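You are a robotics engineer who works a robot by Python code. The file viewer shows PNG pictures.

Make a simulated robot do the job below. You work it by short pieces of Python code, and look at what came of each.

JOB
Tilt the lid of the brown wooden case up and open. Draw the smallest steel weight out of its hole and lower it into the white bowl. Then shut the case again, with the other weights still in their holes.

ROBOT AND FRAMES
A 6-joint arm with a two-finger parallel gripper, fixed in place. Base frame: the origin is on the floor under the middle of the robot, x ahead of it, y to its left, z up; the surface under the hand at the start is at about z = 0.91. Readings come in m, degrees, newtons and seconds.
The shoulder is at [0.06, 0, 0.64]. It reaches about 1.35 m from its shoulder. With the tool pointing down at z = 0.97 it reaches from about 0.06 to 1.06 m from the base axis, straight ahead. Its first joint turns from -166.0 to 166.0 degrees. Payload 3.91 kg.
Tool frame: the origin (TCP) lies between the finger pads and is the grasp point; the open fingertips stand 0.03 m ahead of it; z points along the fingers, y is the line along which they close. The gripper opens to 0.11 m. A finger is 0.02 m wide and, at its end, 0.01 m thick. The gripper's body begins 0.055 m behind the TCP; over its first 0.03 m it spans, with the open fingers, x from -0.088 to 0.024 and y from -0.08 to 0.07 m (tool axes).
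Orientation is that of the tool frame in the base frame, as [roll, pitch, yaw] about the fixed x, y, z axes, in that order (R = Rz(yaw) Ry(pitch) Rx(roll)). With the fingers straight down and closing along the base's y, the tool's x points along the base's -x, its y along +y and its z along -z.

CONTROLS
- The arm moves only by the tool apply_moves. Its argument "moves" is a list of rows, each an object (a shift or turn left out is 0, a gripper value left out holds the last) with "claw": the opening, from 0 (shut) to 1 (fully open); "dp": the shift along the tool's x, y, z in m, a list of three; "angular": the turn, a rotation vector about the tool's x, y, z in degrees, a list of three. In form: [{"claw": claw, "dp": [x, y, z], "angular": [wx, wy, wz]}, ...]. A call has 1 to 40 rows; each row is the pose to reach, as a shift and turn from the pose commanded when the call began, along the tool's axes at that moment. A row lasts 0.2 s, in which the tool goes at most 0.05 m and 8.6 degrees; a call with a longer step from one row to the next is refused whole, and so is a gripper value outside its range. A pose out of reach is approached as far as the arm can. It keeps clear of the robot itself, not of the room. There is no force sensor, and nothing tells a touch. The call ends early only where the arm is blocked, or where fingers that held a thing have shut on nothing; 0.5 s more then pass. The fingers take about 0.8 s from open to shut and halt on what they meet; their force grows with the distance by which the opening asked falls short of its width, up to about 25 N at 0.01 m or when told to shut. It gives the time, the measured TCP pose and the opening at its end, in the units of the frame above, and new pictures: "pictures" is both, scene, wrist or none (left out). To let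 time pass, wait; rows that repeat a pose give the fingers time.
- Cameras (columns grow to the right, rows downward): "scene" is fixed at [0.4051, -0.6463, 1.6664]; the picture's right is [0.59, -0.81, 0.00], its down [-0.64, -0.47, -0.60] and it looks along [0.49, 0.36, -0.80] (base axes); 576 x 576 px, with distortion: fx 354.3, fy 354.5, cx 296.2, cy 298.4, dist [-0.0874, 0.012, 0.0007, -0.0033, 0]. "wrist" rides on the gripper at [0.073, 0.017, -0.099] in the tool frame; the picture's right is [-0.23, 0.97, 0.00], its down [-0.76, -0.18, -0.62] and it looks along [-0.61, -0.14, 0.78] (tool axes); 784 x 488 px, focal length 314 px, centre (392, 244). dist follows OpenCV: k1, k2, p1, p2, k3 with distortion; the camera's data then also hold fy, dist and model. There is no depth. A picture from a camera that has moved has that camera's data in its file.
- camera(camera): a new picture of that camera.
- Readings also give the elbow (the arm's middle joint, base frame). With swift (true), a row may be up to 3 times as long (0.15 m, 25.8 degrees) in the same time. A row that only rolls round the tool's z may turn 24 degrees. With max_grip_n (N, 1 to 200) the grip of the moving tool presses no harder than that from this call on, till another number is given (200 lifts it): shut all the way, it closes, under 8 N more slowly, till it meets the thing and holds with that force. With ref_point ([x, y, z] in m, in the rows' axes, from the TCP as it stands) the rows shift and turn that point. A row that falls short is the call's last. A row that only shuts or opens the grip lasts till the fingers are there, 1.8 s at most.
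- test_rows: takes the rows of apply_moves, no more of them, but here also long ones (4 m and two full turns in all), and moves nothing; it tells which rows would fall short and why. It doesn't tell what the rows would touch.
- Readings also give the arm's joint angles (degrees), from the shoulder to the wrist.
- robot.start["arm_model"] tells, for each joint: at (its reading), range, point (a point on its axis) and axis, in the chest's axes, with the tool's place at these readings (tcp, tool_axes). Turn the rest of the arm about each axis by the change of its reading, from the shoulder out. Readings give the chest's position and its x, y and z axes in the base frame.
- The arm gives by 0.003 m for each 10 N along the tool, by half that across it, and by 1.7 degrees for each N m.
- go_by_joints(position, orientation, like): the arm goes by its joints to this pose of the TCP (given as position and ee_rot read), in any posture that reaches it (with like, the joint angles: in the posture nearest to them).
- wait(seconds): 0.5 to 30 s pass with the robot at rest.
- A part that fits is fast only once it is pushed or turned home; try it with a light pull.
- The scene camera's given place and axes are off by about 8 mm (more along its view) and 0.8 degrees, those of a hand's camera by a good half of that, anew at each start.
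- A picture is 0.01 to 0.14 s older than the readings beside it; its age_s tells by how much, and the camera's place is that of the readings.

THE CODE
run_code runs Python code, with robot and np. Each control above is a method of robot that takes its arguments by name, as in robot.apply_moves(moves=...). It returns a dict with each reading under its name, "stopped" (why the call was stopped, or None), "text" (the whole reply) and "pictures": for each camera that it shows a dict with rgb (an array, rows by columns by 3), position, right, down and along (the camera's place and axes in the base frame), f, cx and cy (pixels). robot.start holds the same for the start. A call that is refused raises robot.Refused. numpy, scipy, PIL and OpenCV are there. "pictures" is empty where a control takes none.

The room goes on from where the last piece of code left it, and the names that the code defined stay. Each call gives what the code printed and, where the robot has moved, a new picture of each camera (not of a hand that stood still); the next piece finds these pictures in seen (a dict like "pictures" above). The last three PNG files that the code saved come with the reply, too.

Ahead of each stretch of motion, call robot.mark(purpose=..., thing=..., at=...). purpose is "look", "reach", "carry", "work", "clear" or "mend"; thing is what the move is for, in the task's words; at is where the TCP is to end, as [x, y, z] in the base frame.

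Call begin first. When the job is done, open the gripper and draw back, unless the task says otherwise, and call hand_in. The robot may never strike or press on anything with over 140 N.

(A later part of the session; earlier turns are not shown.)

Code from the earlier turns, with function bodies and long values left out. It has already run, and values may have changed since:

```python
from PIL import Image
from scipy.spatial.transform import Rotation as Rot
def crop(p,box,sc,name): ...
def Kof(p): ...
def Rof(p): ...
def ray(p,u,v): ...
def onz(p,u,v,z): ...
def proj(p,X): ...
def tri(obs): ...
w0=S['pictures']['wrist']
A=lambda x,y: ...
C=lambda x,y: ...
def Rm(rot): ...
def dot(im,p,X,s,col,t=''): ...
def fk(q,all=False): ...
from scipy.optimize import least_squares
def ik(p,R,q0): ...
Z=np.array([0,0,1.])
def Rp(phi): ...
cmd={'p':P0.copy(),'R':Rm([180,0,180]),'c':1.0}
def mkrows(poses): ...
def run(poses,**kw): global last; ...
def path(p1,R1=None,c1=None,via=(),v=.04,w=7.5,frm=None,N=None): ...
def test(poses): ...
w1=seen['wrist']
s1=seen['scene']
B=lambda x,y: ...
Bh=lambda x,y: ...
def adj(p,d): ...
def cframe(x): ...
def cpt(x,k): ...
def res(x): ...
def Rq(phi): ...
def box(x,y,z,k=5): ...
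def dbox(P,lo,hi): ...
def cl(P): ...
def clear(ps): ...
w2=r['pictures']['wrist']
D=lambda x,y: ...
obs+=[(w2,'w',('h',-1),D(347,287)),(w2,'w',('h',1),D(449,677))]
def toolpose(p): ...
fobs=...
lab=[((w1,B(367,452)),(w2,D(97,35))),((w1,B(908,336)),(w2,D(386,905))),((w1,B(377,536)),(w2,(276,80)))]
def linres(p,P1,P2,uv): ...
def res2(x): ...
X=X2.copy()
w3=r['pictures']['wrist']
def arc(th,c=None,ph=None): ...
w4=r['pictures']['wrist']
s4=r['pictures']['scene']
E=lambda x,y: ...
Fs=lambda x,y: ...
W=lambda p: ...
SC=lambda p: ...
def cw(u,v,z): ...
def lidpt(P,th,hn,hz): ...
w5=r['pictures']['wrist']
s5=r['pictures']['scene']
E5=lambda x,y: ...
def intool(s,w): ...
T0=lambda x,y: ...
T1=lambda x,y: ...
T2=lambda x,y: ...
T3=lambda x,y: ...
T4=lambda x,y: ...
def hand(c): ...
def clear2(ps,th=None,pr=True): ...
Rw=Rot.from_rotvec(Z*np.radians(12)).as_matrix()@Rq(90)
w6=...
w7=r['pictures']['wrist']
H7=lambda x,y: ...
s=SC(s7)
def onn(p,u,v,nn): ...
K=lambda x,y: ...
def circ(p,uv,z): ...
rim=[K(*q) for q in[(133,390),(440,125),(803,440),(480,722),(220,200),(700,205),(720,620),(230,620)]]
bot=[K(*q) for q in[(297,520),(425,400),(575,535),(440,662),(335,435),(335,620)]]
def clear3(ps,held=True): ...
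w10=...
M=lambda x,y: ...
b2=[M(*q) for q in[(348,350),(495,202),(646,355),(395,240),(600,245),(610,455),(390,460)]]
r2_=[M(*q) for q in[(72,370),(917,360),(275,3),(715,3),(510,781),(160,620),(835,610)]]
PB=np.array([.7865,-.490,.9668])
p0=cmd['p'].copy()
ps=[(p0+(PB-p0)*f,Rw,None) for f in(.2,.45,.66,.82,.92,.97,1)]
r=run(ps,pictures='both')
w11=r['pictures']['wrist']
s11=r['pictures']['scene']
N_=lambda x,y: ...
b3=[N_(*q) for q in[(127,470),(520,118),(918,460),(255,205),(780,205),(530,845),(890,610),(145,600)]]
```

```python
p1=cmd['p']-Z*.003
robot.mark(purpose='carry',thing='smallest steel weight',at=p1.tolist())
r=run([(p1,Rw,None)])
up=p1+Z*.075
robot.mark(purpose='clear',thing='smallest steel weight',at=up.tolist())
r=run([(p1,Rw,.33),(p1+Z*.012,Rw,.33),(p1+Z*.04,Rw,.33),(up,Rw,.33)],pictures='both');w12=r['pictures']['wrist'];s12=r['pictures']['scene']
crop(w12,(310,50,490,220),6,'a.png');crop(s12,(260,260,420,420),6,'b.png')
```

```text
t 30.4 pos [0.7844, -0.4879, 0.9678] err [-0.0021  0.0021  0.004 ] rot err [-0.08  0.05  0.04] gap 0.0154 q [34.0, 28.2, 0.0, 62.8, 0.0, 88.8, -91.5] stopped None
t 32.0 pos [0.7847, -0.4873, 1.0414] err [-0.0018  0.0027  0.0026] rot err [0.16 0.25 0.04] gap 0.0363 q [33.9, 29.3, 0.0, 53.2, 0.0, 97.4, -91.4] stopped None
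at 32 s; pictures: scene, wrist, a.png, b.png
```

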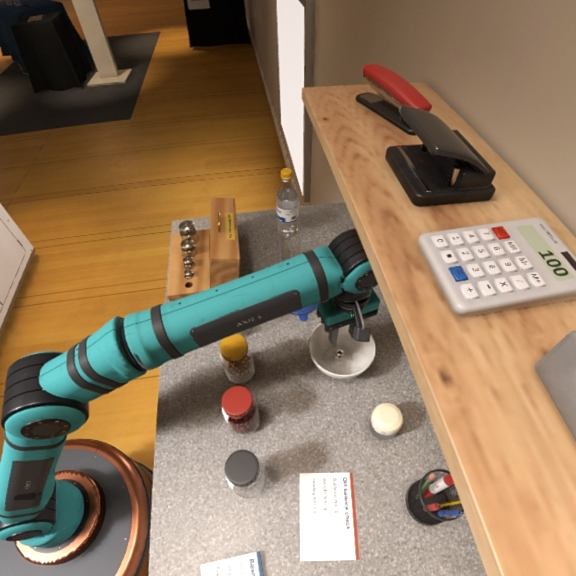

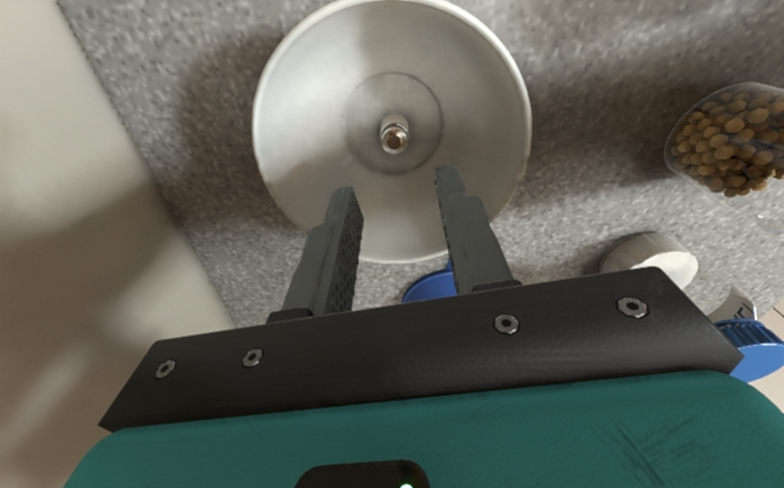

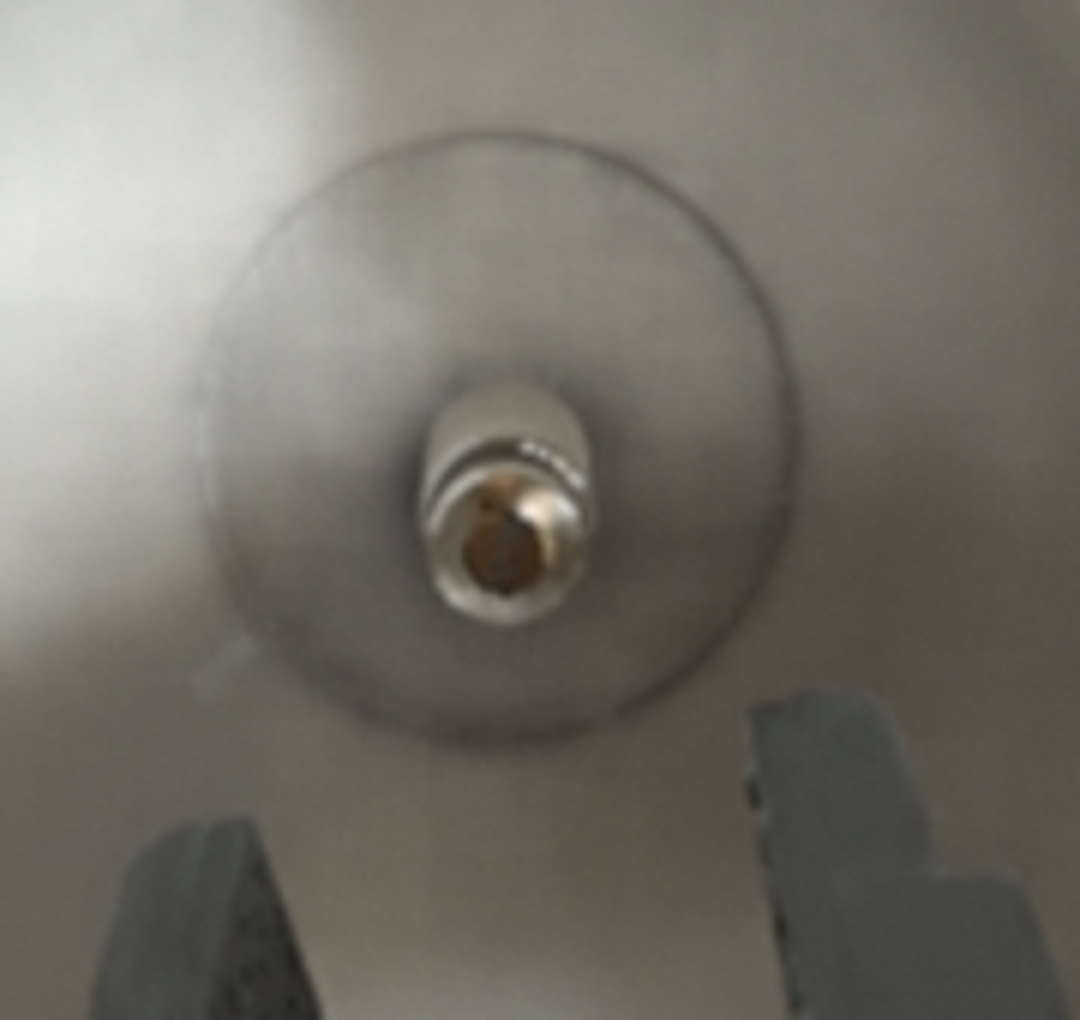

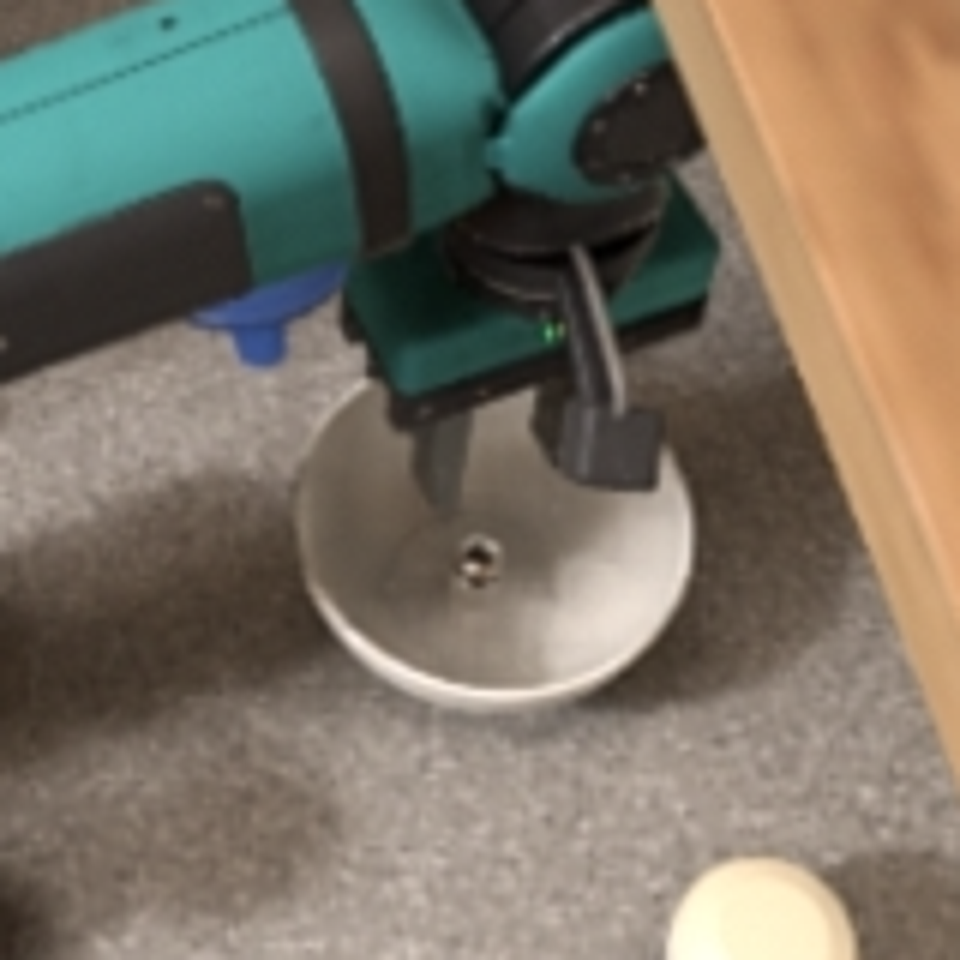

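```python
wv=[w0,w1,w2,w3,w4,w5,w6,w7];wi={id(w):i for i,w in enumerate(wv)}
def cam(y,p):
    if id(p) in wi:
        i=wi[id(p)];return adj(adj(p,y[17:23]),y[35+6*i:41+6*i])
    return adj(p,y[11:17])
def pt(y,k,st=0):
    o,a_,n_=cframe(y)
    P=o+a_*y[25+2*k[1]]+n_*y[4]+Z*y[26+2*k[1]] if k[0]=='l' else cpt(y,k)
    if st:
        h=o+n_*y[31]+Z*(y[6]+y[32]);P=h+Rot.from_rotvec(a_*y[32+st]).apply(P-h)
    return P
ob=[(p,k,0,uv) for p,t,k,uv in obs]+[(p,('l',i),0,uv) for i,l in enumerate(lab) for p,uv in l]
ob+=[(w3,('l',0),0,D(38,117)),(w3,('h',-1),0,D(345,405)),(w3,('l',2),0,(254,101)),
(w4,('l',0),1,E(175,260)),(w4,('l',2),1,E(6,303)),(w4,('h',-1),1,E(380,476)),(w4,(1,1,'s'),0,E(1068,756)),
(s4,(-1,1,'t'),1,Fs(596,638)),(s4,(-1,1,'s'),1,Fs(420,662)),(s4,(-1,0,'t'),1,Fs(643,810)),(s4,(1,1,'t'),1,Fs(571,266)),
(w5,('l',0),2,E5(271,261)),(w5,('l',2),2,E5(110,298)),(w5,('l',1),2,E5(497,927)),(w5,('h',-1),2,E5(471,480)),(w5,('h',1),2,E5(555,786)),(w5,(1,1,'s'),0,E5(1185,722)),
(s5,(-1,1,'t'),2,Fs(659,657)),(s5,(-1,1,'s'),2,Fs(480,656)),(s5,(-1,0,'t'),2,Fs(648,833)),
(w6,(-1,1,'s'),0,D(1013,289)),(w6,(-1,0,'s'),0,(282,120.5)),(w6,(-1,1,'b'),0,D(956,221)),(w6,(-1,0,'b'),0,(294,107.5)),(w6,(-1,0,'s'),2,(276,121.5)),(w6,(-1,1,'s'),2,(74,263)),(w6,(-1,0,'t'),2,(160,118)),
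(w7,(-1,1,'s'),0,(542,133)),(w7,(-1,0,'s'),0,(273,136.5)),(w7,(-1,1,'b'),0,(524,115)),(w7,(-1,0,'b'),0,(289,119)),(w7,(-1,0,'t'),2,(124,132))]
def res3(y):
    r=[]
    for p,k,st,uv in ob:r+=list((proj(cam(y,p),pt(y,k,st))[0]-uv)/.8)
    for p,yy,uv in fobs:
        t,R=toolpose(p);r+=list((proj(adj(p,y[17:23]),t+R@np.array([y[23],yy+np.sign(yy)*.0006,y[24]]))[0]-uv))
    r+=[(y[23]-.009)/.001,(y[24]-.03)/.003,(y[31]+.0015)/.002,y[32]/.001]
    r+=list(y[11:14]/.006)+list(y[14:17]/np.radians(.6))+list(y[17:20]/.003)+list(y[20:23]/np.radians(.35))
    r+=list((y[35:].reshape(-1,6)/np.r_[[.001]*3,[np.radians(.15)]*3]).ravel())
    return np.array(r)
f=least_squares(res3,np.r_[X,-.0015,0,np.radians(88),np.radians(101),np.zeros(48)],x_scale=.001);Y=f.x
print(Y[:11],Y[17:25],Y[31:33],np.degrees(Y[33:35]),np.sqrt((f.fun**2).mean()),np.abs(f.fun).max());print(Y[35:].reshape(-1,6))
o_,a_,n_=cframe(Y);print('origin',cl(o_),'bar shut',cl(pt(Y,('o',0))),'open',cl(pt(Y,('o',0),2)))
for w,st in((w3,0),(w4,1),(w5,2)):
    c=cam(Y,w);Pc=Rof(c).T@(pt(Y,('o',0),st)-c['position']);c0=adj(w,Y[17:23]);Pw=c0['position']+Rof(c0)@Pc;t,R=toolpose(w);print('bar in tool',R.T@(Pw-t),cl(Pw))
```

```text
[ 0.841  -0.0181  0.7894  0.2491  0.1151  0.9106  0.935   1.0062  0.0506  0.9594  0.0238] [-0.0021  0.0032 -0.0007 -0.0036 -0.0079  0.0013  0.0098  0.0275] [-0.0014 -0.0021] [86.4751 98.8271] 0.6527226047104282 2.0923238767135506
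[[-0.0003  0.0003  0.0001 -0.0012 -0.0018  0.0008]
 [ 0.0019 -0.      0.0008  0.0006  0.0026 -0.0015]
 [ 0.0007 -0.0001  0.0001  0.0001  0.0007  0.0004]
 [ 0.0006 -0.0008 -0.0005  0.0006  0.0001  0.0011]
 [ 0.0001 -0.0004 -0.0005 -0.0004  0.001   0.0012]
 [ 0.0013 -0.0009  0.0003 -0.0007  0.0014  0.0018]
 [ 0.0004  0.0014 -0.0015  0.0016 -0.0003 -0.0013]
 [-0.0008 -0.0002 -0.0002  0.0001 -0.0012 -0.0011]]
origin [[ 0.0022 -0.006   0.    ]] bar shut [[0.0025 0.1328 0.9594]] open [[ 0.0021 -0.0551  1.0675]]
bar in tool [-0.0024  0.      0.0198] [[0.0034 0.1327 0.9602]]
bar in tool [-0.0023 -0.0001  0.0194] [[ 0.0027 -0.0256  1.0745]]
bar in tool [-0.0015 -0.0078  0.0204] [[ 0.0022 -0.0566  1.0682]]
at 32 s; pictures: none, as the robot has not moved
```

```python
Hg=cw(.002,-.0074,.934);bar=cw(.002,.1328,.9597);TB=.018
GO,RO,_=arc(99.5,None,91);print(cl(GO))
pre=GO+Z*.018
ps=path(pre,RO,.3,via=[cw(-.34,-.22,1.09),cw(-.22,-.04,1.11),cw(-.03,-.056,1.16),cw(.002,-.056,1.15)],v=.034)+[(GO+Z*.007,RO,.3),(GO,RO,.3)]
m=clear3(ps[:-2],False);clear2(ps[-6:])
if m>.02:
    robot.mark(purpose='reach',thing='lid of the brown wooden case',at=GO.tolist())
    r=run(ps,pictures='both');w13=r['pictures']['wrist'];s13=r['pictures']['scene']
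    crop(w13,(300,60,520,280),5,'a.png')
```

```text
[[ 0.002  -0.0562  1.0853]]
[-0.3589 -0.2715  1.0534] lid,jars,funnel,bottle,shelf [0.232 0.131 0.111 0.17  0.062]
[-0.3425 -0.2445  1.0648] lid,jars,funnel,bottle,shelf [0.211 0.111 0.111 0.154 0.05 ]
[-0.3236 -0.2185  1.0745] lid,jars,funnel,bottle,shelf [0.191 0.087 0.114 0.137 0.044]
[-0.3026 -0.1938  1.0833] lid,jars,funnel,bottle,shelf [0.174 0.066 0.099 0.119 0.045]
[-0.2796 -0.1707  1.0914] lid,jars,funnel,bottle,shelf [0.157 0.052 0.079 0.1   0.051]
[-0.2548 -0.1493  1.0991] lid,jars,funnel,bottle,shelf [0.13  0.047 0.067 0.082 0.061]
[-0.2284 -0.1299  1.1065] lid,jars,funnel,bottle,shelf [0.104 0.052 0.068 0.066 0.073]
[-0.2007 -0.1123  1.1136] lid,jars,funnel,bottle,shelf [0.081 0.059 0.081 0.059 0.084]
[-0.1716 -0.0969  1.1203] lid,jars,funnel,bottle,shelf [0.06  0.066 0.097 0.062 0.096]
[-0.1413 -0.0837  1.1265] lid,jars,funnel,bottle,shelf [0.049 0.081 0.111 0.065 0.106]
[-0.11   -0.0729  1.1321] lid,jars,funnel,bottle,shelf [0.052 0.103 0.128 0.06  0.115]
[-0.0777 -0.0645  1.1363] lid,jars,funnel,bottle,shelf [0.054 0.13  0.148 0.066 0.122]
[-0.0447 -0.0587  1.1379] lid,jars,funnel,bottle,shelf [0.056 0.158 0.169 0.071 0.129]
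[-0.0121 -0.0561  1.1317] lid,jars,funnel,bottle,shelf [0.049 0.184 0.189 0.068 0.139]
[ 0.002  -0.0562  1.1033] lid,jars,funnel,bottle,shelf [0.021 0.18  0.193 0.054 0.151]
[-0.0777 -0.0645  1.1363] lid,handle,salt,weights [0.054 0.052 0.143 0.166]
[-0.0447 -0.0587  1.1379] lid,handle,salt,weights [0.056 0.037 0.173 0.165]
[-0.0121 -0.0561  1.1317] lid,handle,salt,weights [0.049 0.031 0.201 0.159]
[ 0.002  -0.0562  1.1033] lid,handle,salt,weights [0.021 0.011 0.186 0.133]
[ 0.002  -0.0562  1.0923] lid,handle,salt,weights [0.01  0.011 0.176 0.123]
[ 0.002  -0.0562  1.0853] lid,handle,salt,weights [0.003 0.011 0.171 0.117]
t 36.6 pos [0.8763, -0.0542, 1.0884] err [-0.0002 -0.0007  0.0031] rot err [ 0.14 -0.14 -0.16] gap 0.0335 q [3.9, 23.8, 0.0, 56.9, 0.8, 99.7, -49.1] stopped None
at 37 s; pictures: scene, wrist, a.png
```

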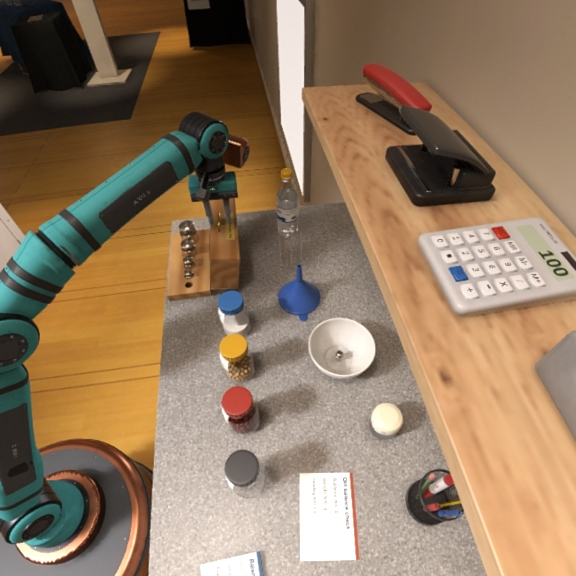

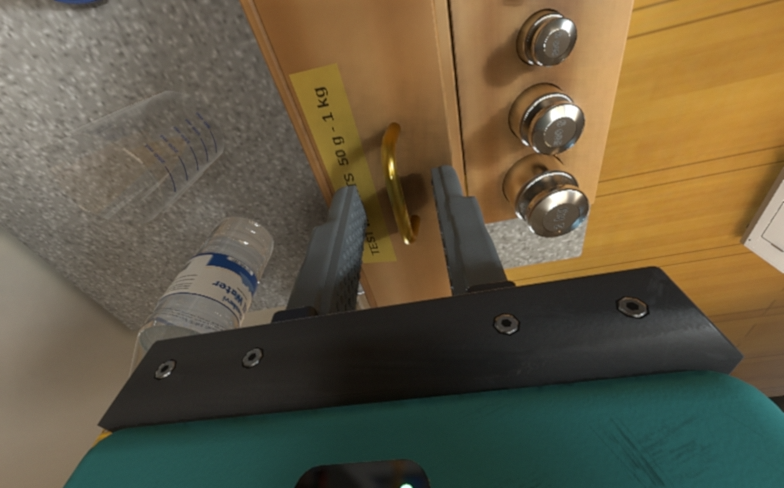

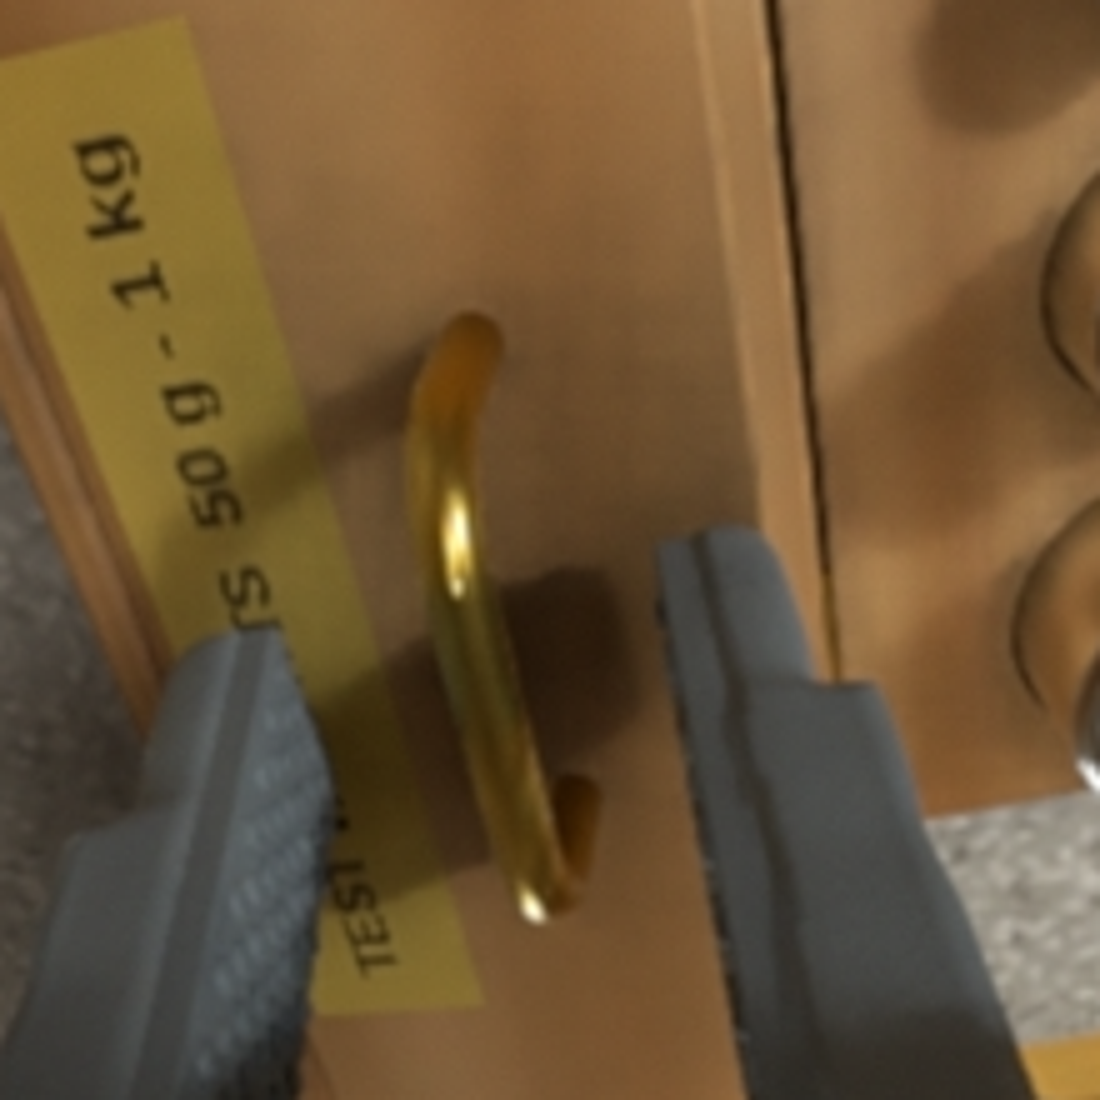

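```python
ps=[arc(t,0.,20+max(t,0)*.714) for t in [98,95,91,86,80,74,68,62,56,50,44,38,32,26,20,15,10,6,3,1,-.3]]
robot.mark(purpose='work',thing='lid of the brown wooden case',at=ps[-1][0].tolist())
r=run([(GO,RO,0.)],max_grip_n=8)
if .004<r['finger_gap']<.009:
    r=run(ps,pictures='both');w14=r['pictures']['wrist'];s14=r['pictures']['scene']
    crop(w14,(300,60,520,260),5,'a.png');crop(s14,(60,190,240,320),6,'b.png')
```

```text
t 39.1 pos [0.8746, -0.0529, 1.0888] err [-0.0019  0.0006  0.0035] rot err [-0.21  0.07 -0.26] gap 0.0058 q [3.8, 23.8, 0.0, 56.9, 0.4, 99.7, -48.7] stopped None
t 43.6 pos [0.7288, 0.0922, 0.9654] err [-0.0011  0.001   0.001 ] rot err [-0.21 -0.07 -0.06] gap 0.006 q [-23.2, 1.5, 0.0, 113.9, -80.1, 62.3, 19.1] stopped None
at 44 s; pictures: scene, wrist, a.png, b.png
```

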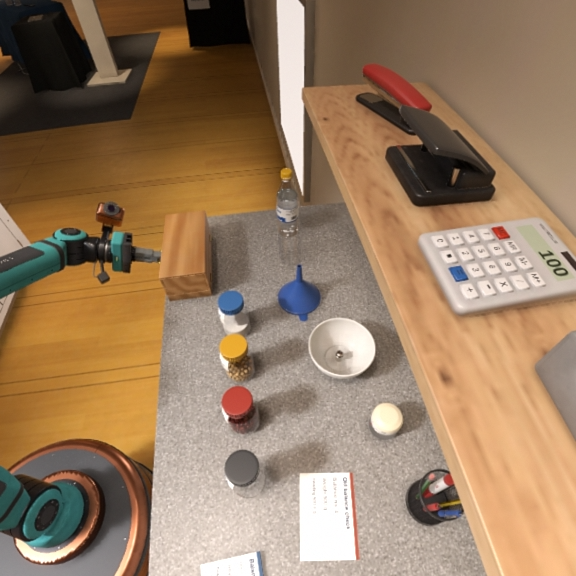

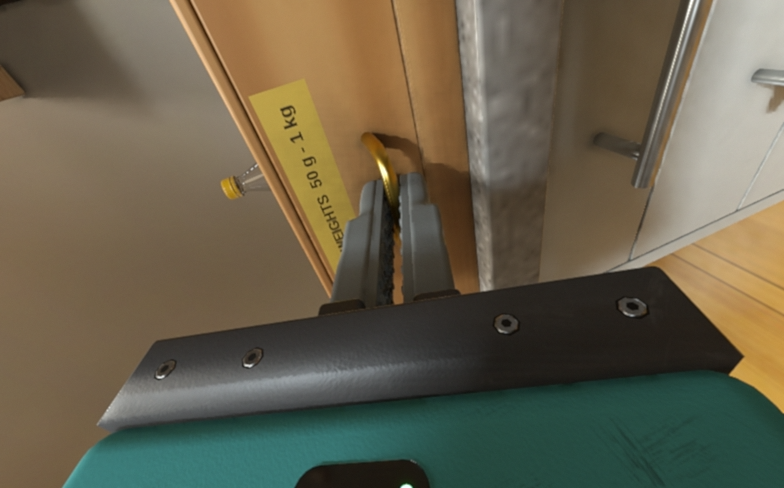

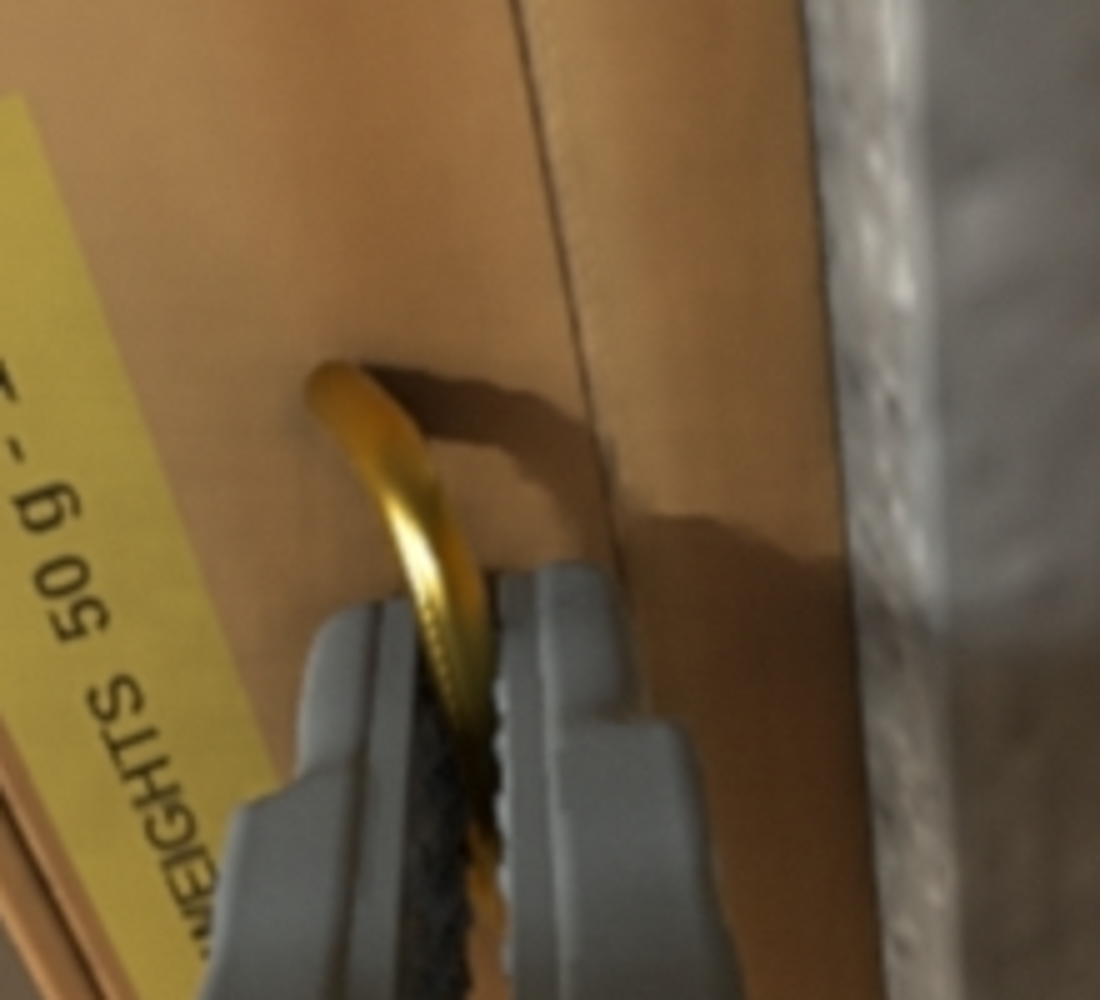

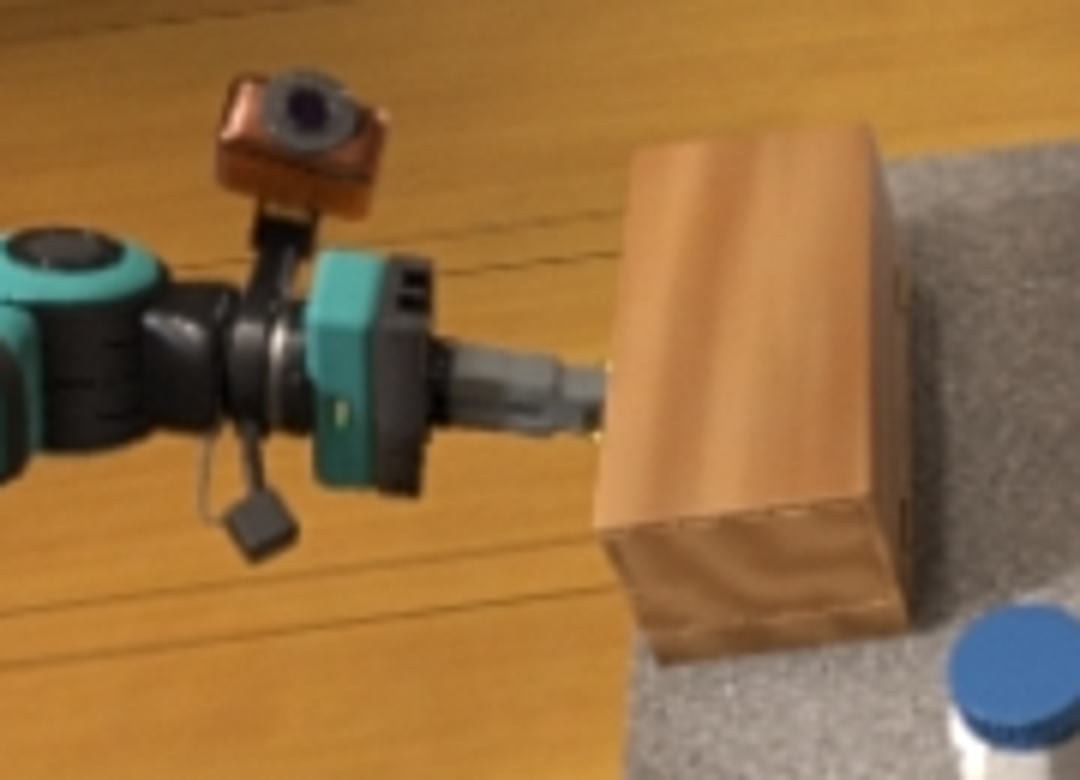

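```python
p0=cmd['p'].copy();R=cmd['R'].copy();b=-R[:,2]
ps=[(p0,R,.2),(p0+b*.015,R,.22),(p0+b*.04,R,.3),(p0+b*.07+Z*.012,R,.55),(p0+b*.10+Z*.03,R,.8),(p0+b*.12+Z*.05,R,1.)]
robot.mark(purpose='clear',thing='lid of the brown wooden case',at=ps[-1][0].tolist())
r=run(ps,pictures='both');s15=r['pictures']['scene']
Image.fromarray(np.hstack([np.asarray(x['rgb'])[150:520,140:460] for x in(s1,s15)]).astype(np.uint8)).resize((1600,925),Image.BICUBIC).save('a.png')
```

```text
t 46.3 pos [0.6473, 0.1715, 1.0555] err [-0.0024  0.001   0.    ] rot err [-0.    0.28  0.14] gap 0.11 q [-34.3, -4.2, 0.0, 110.2, -73.2, 74.4, 11.7] stopped None
at 46 s; pictures: scene, wrist, a.png
```

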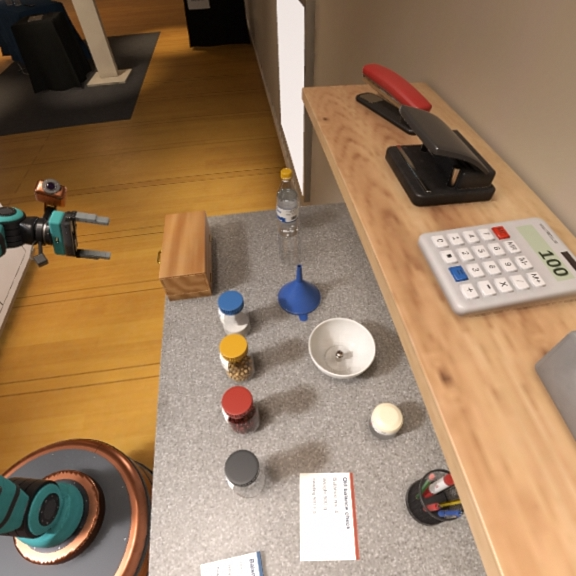

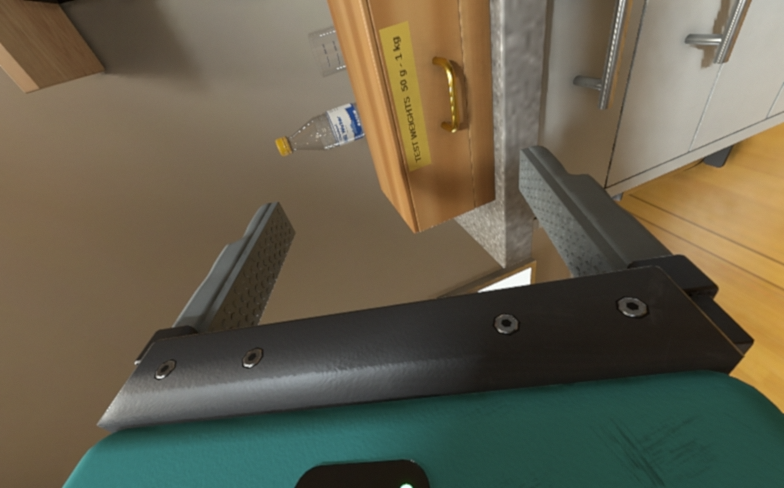

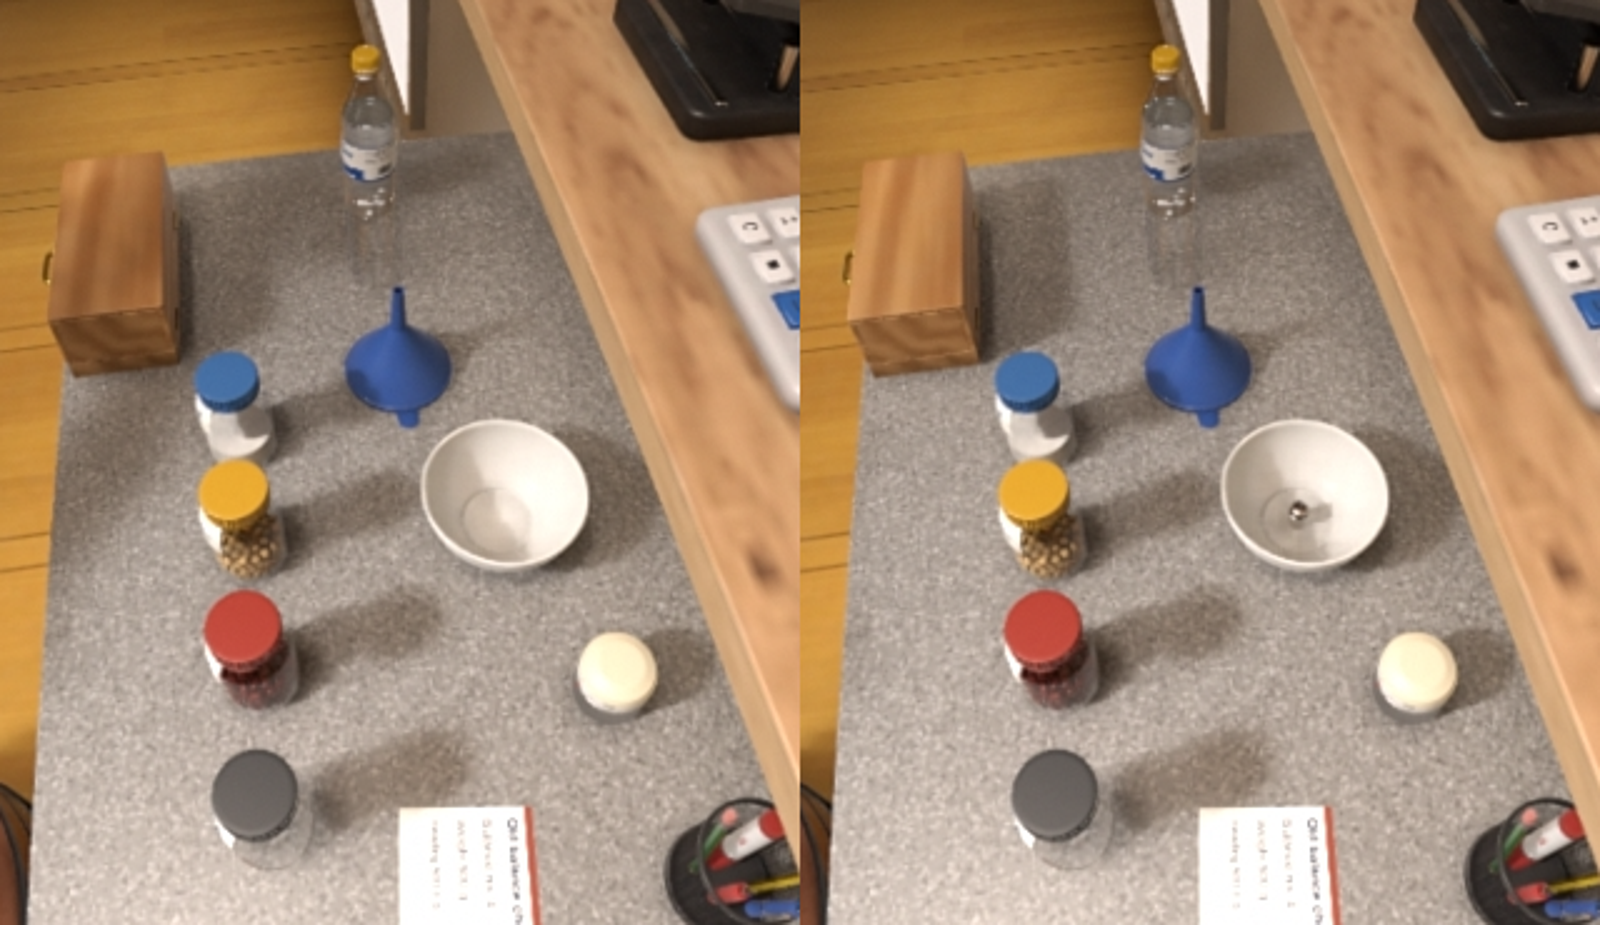

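Request:
hand_in()

```text
Handed in.
```

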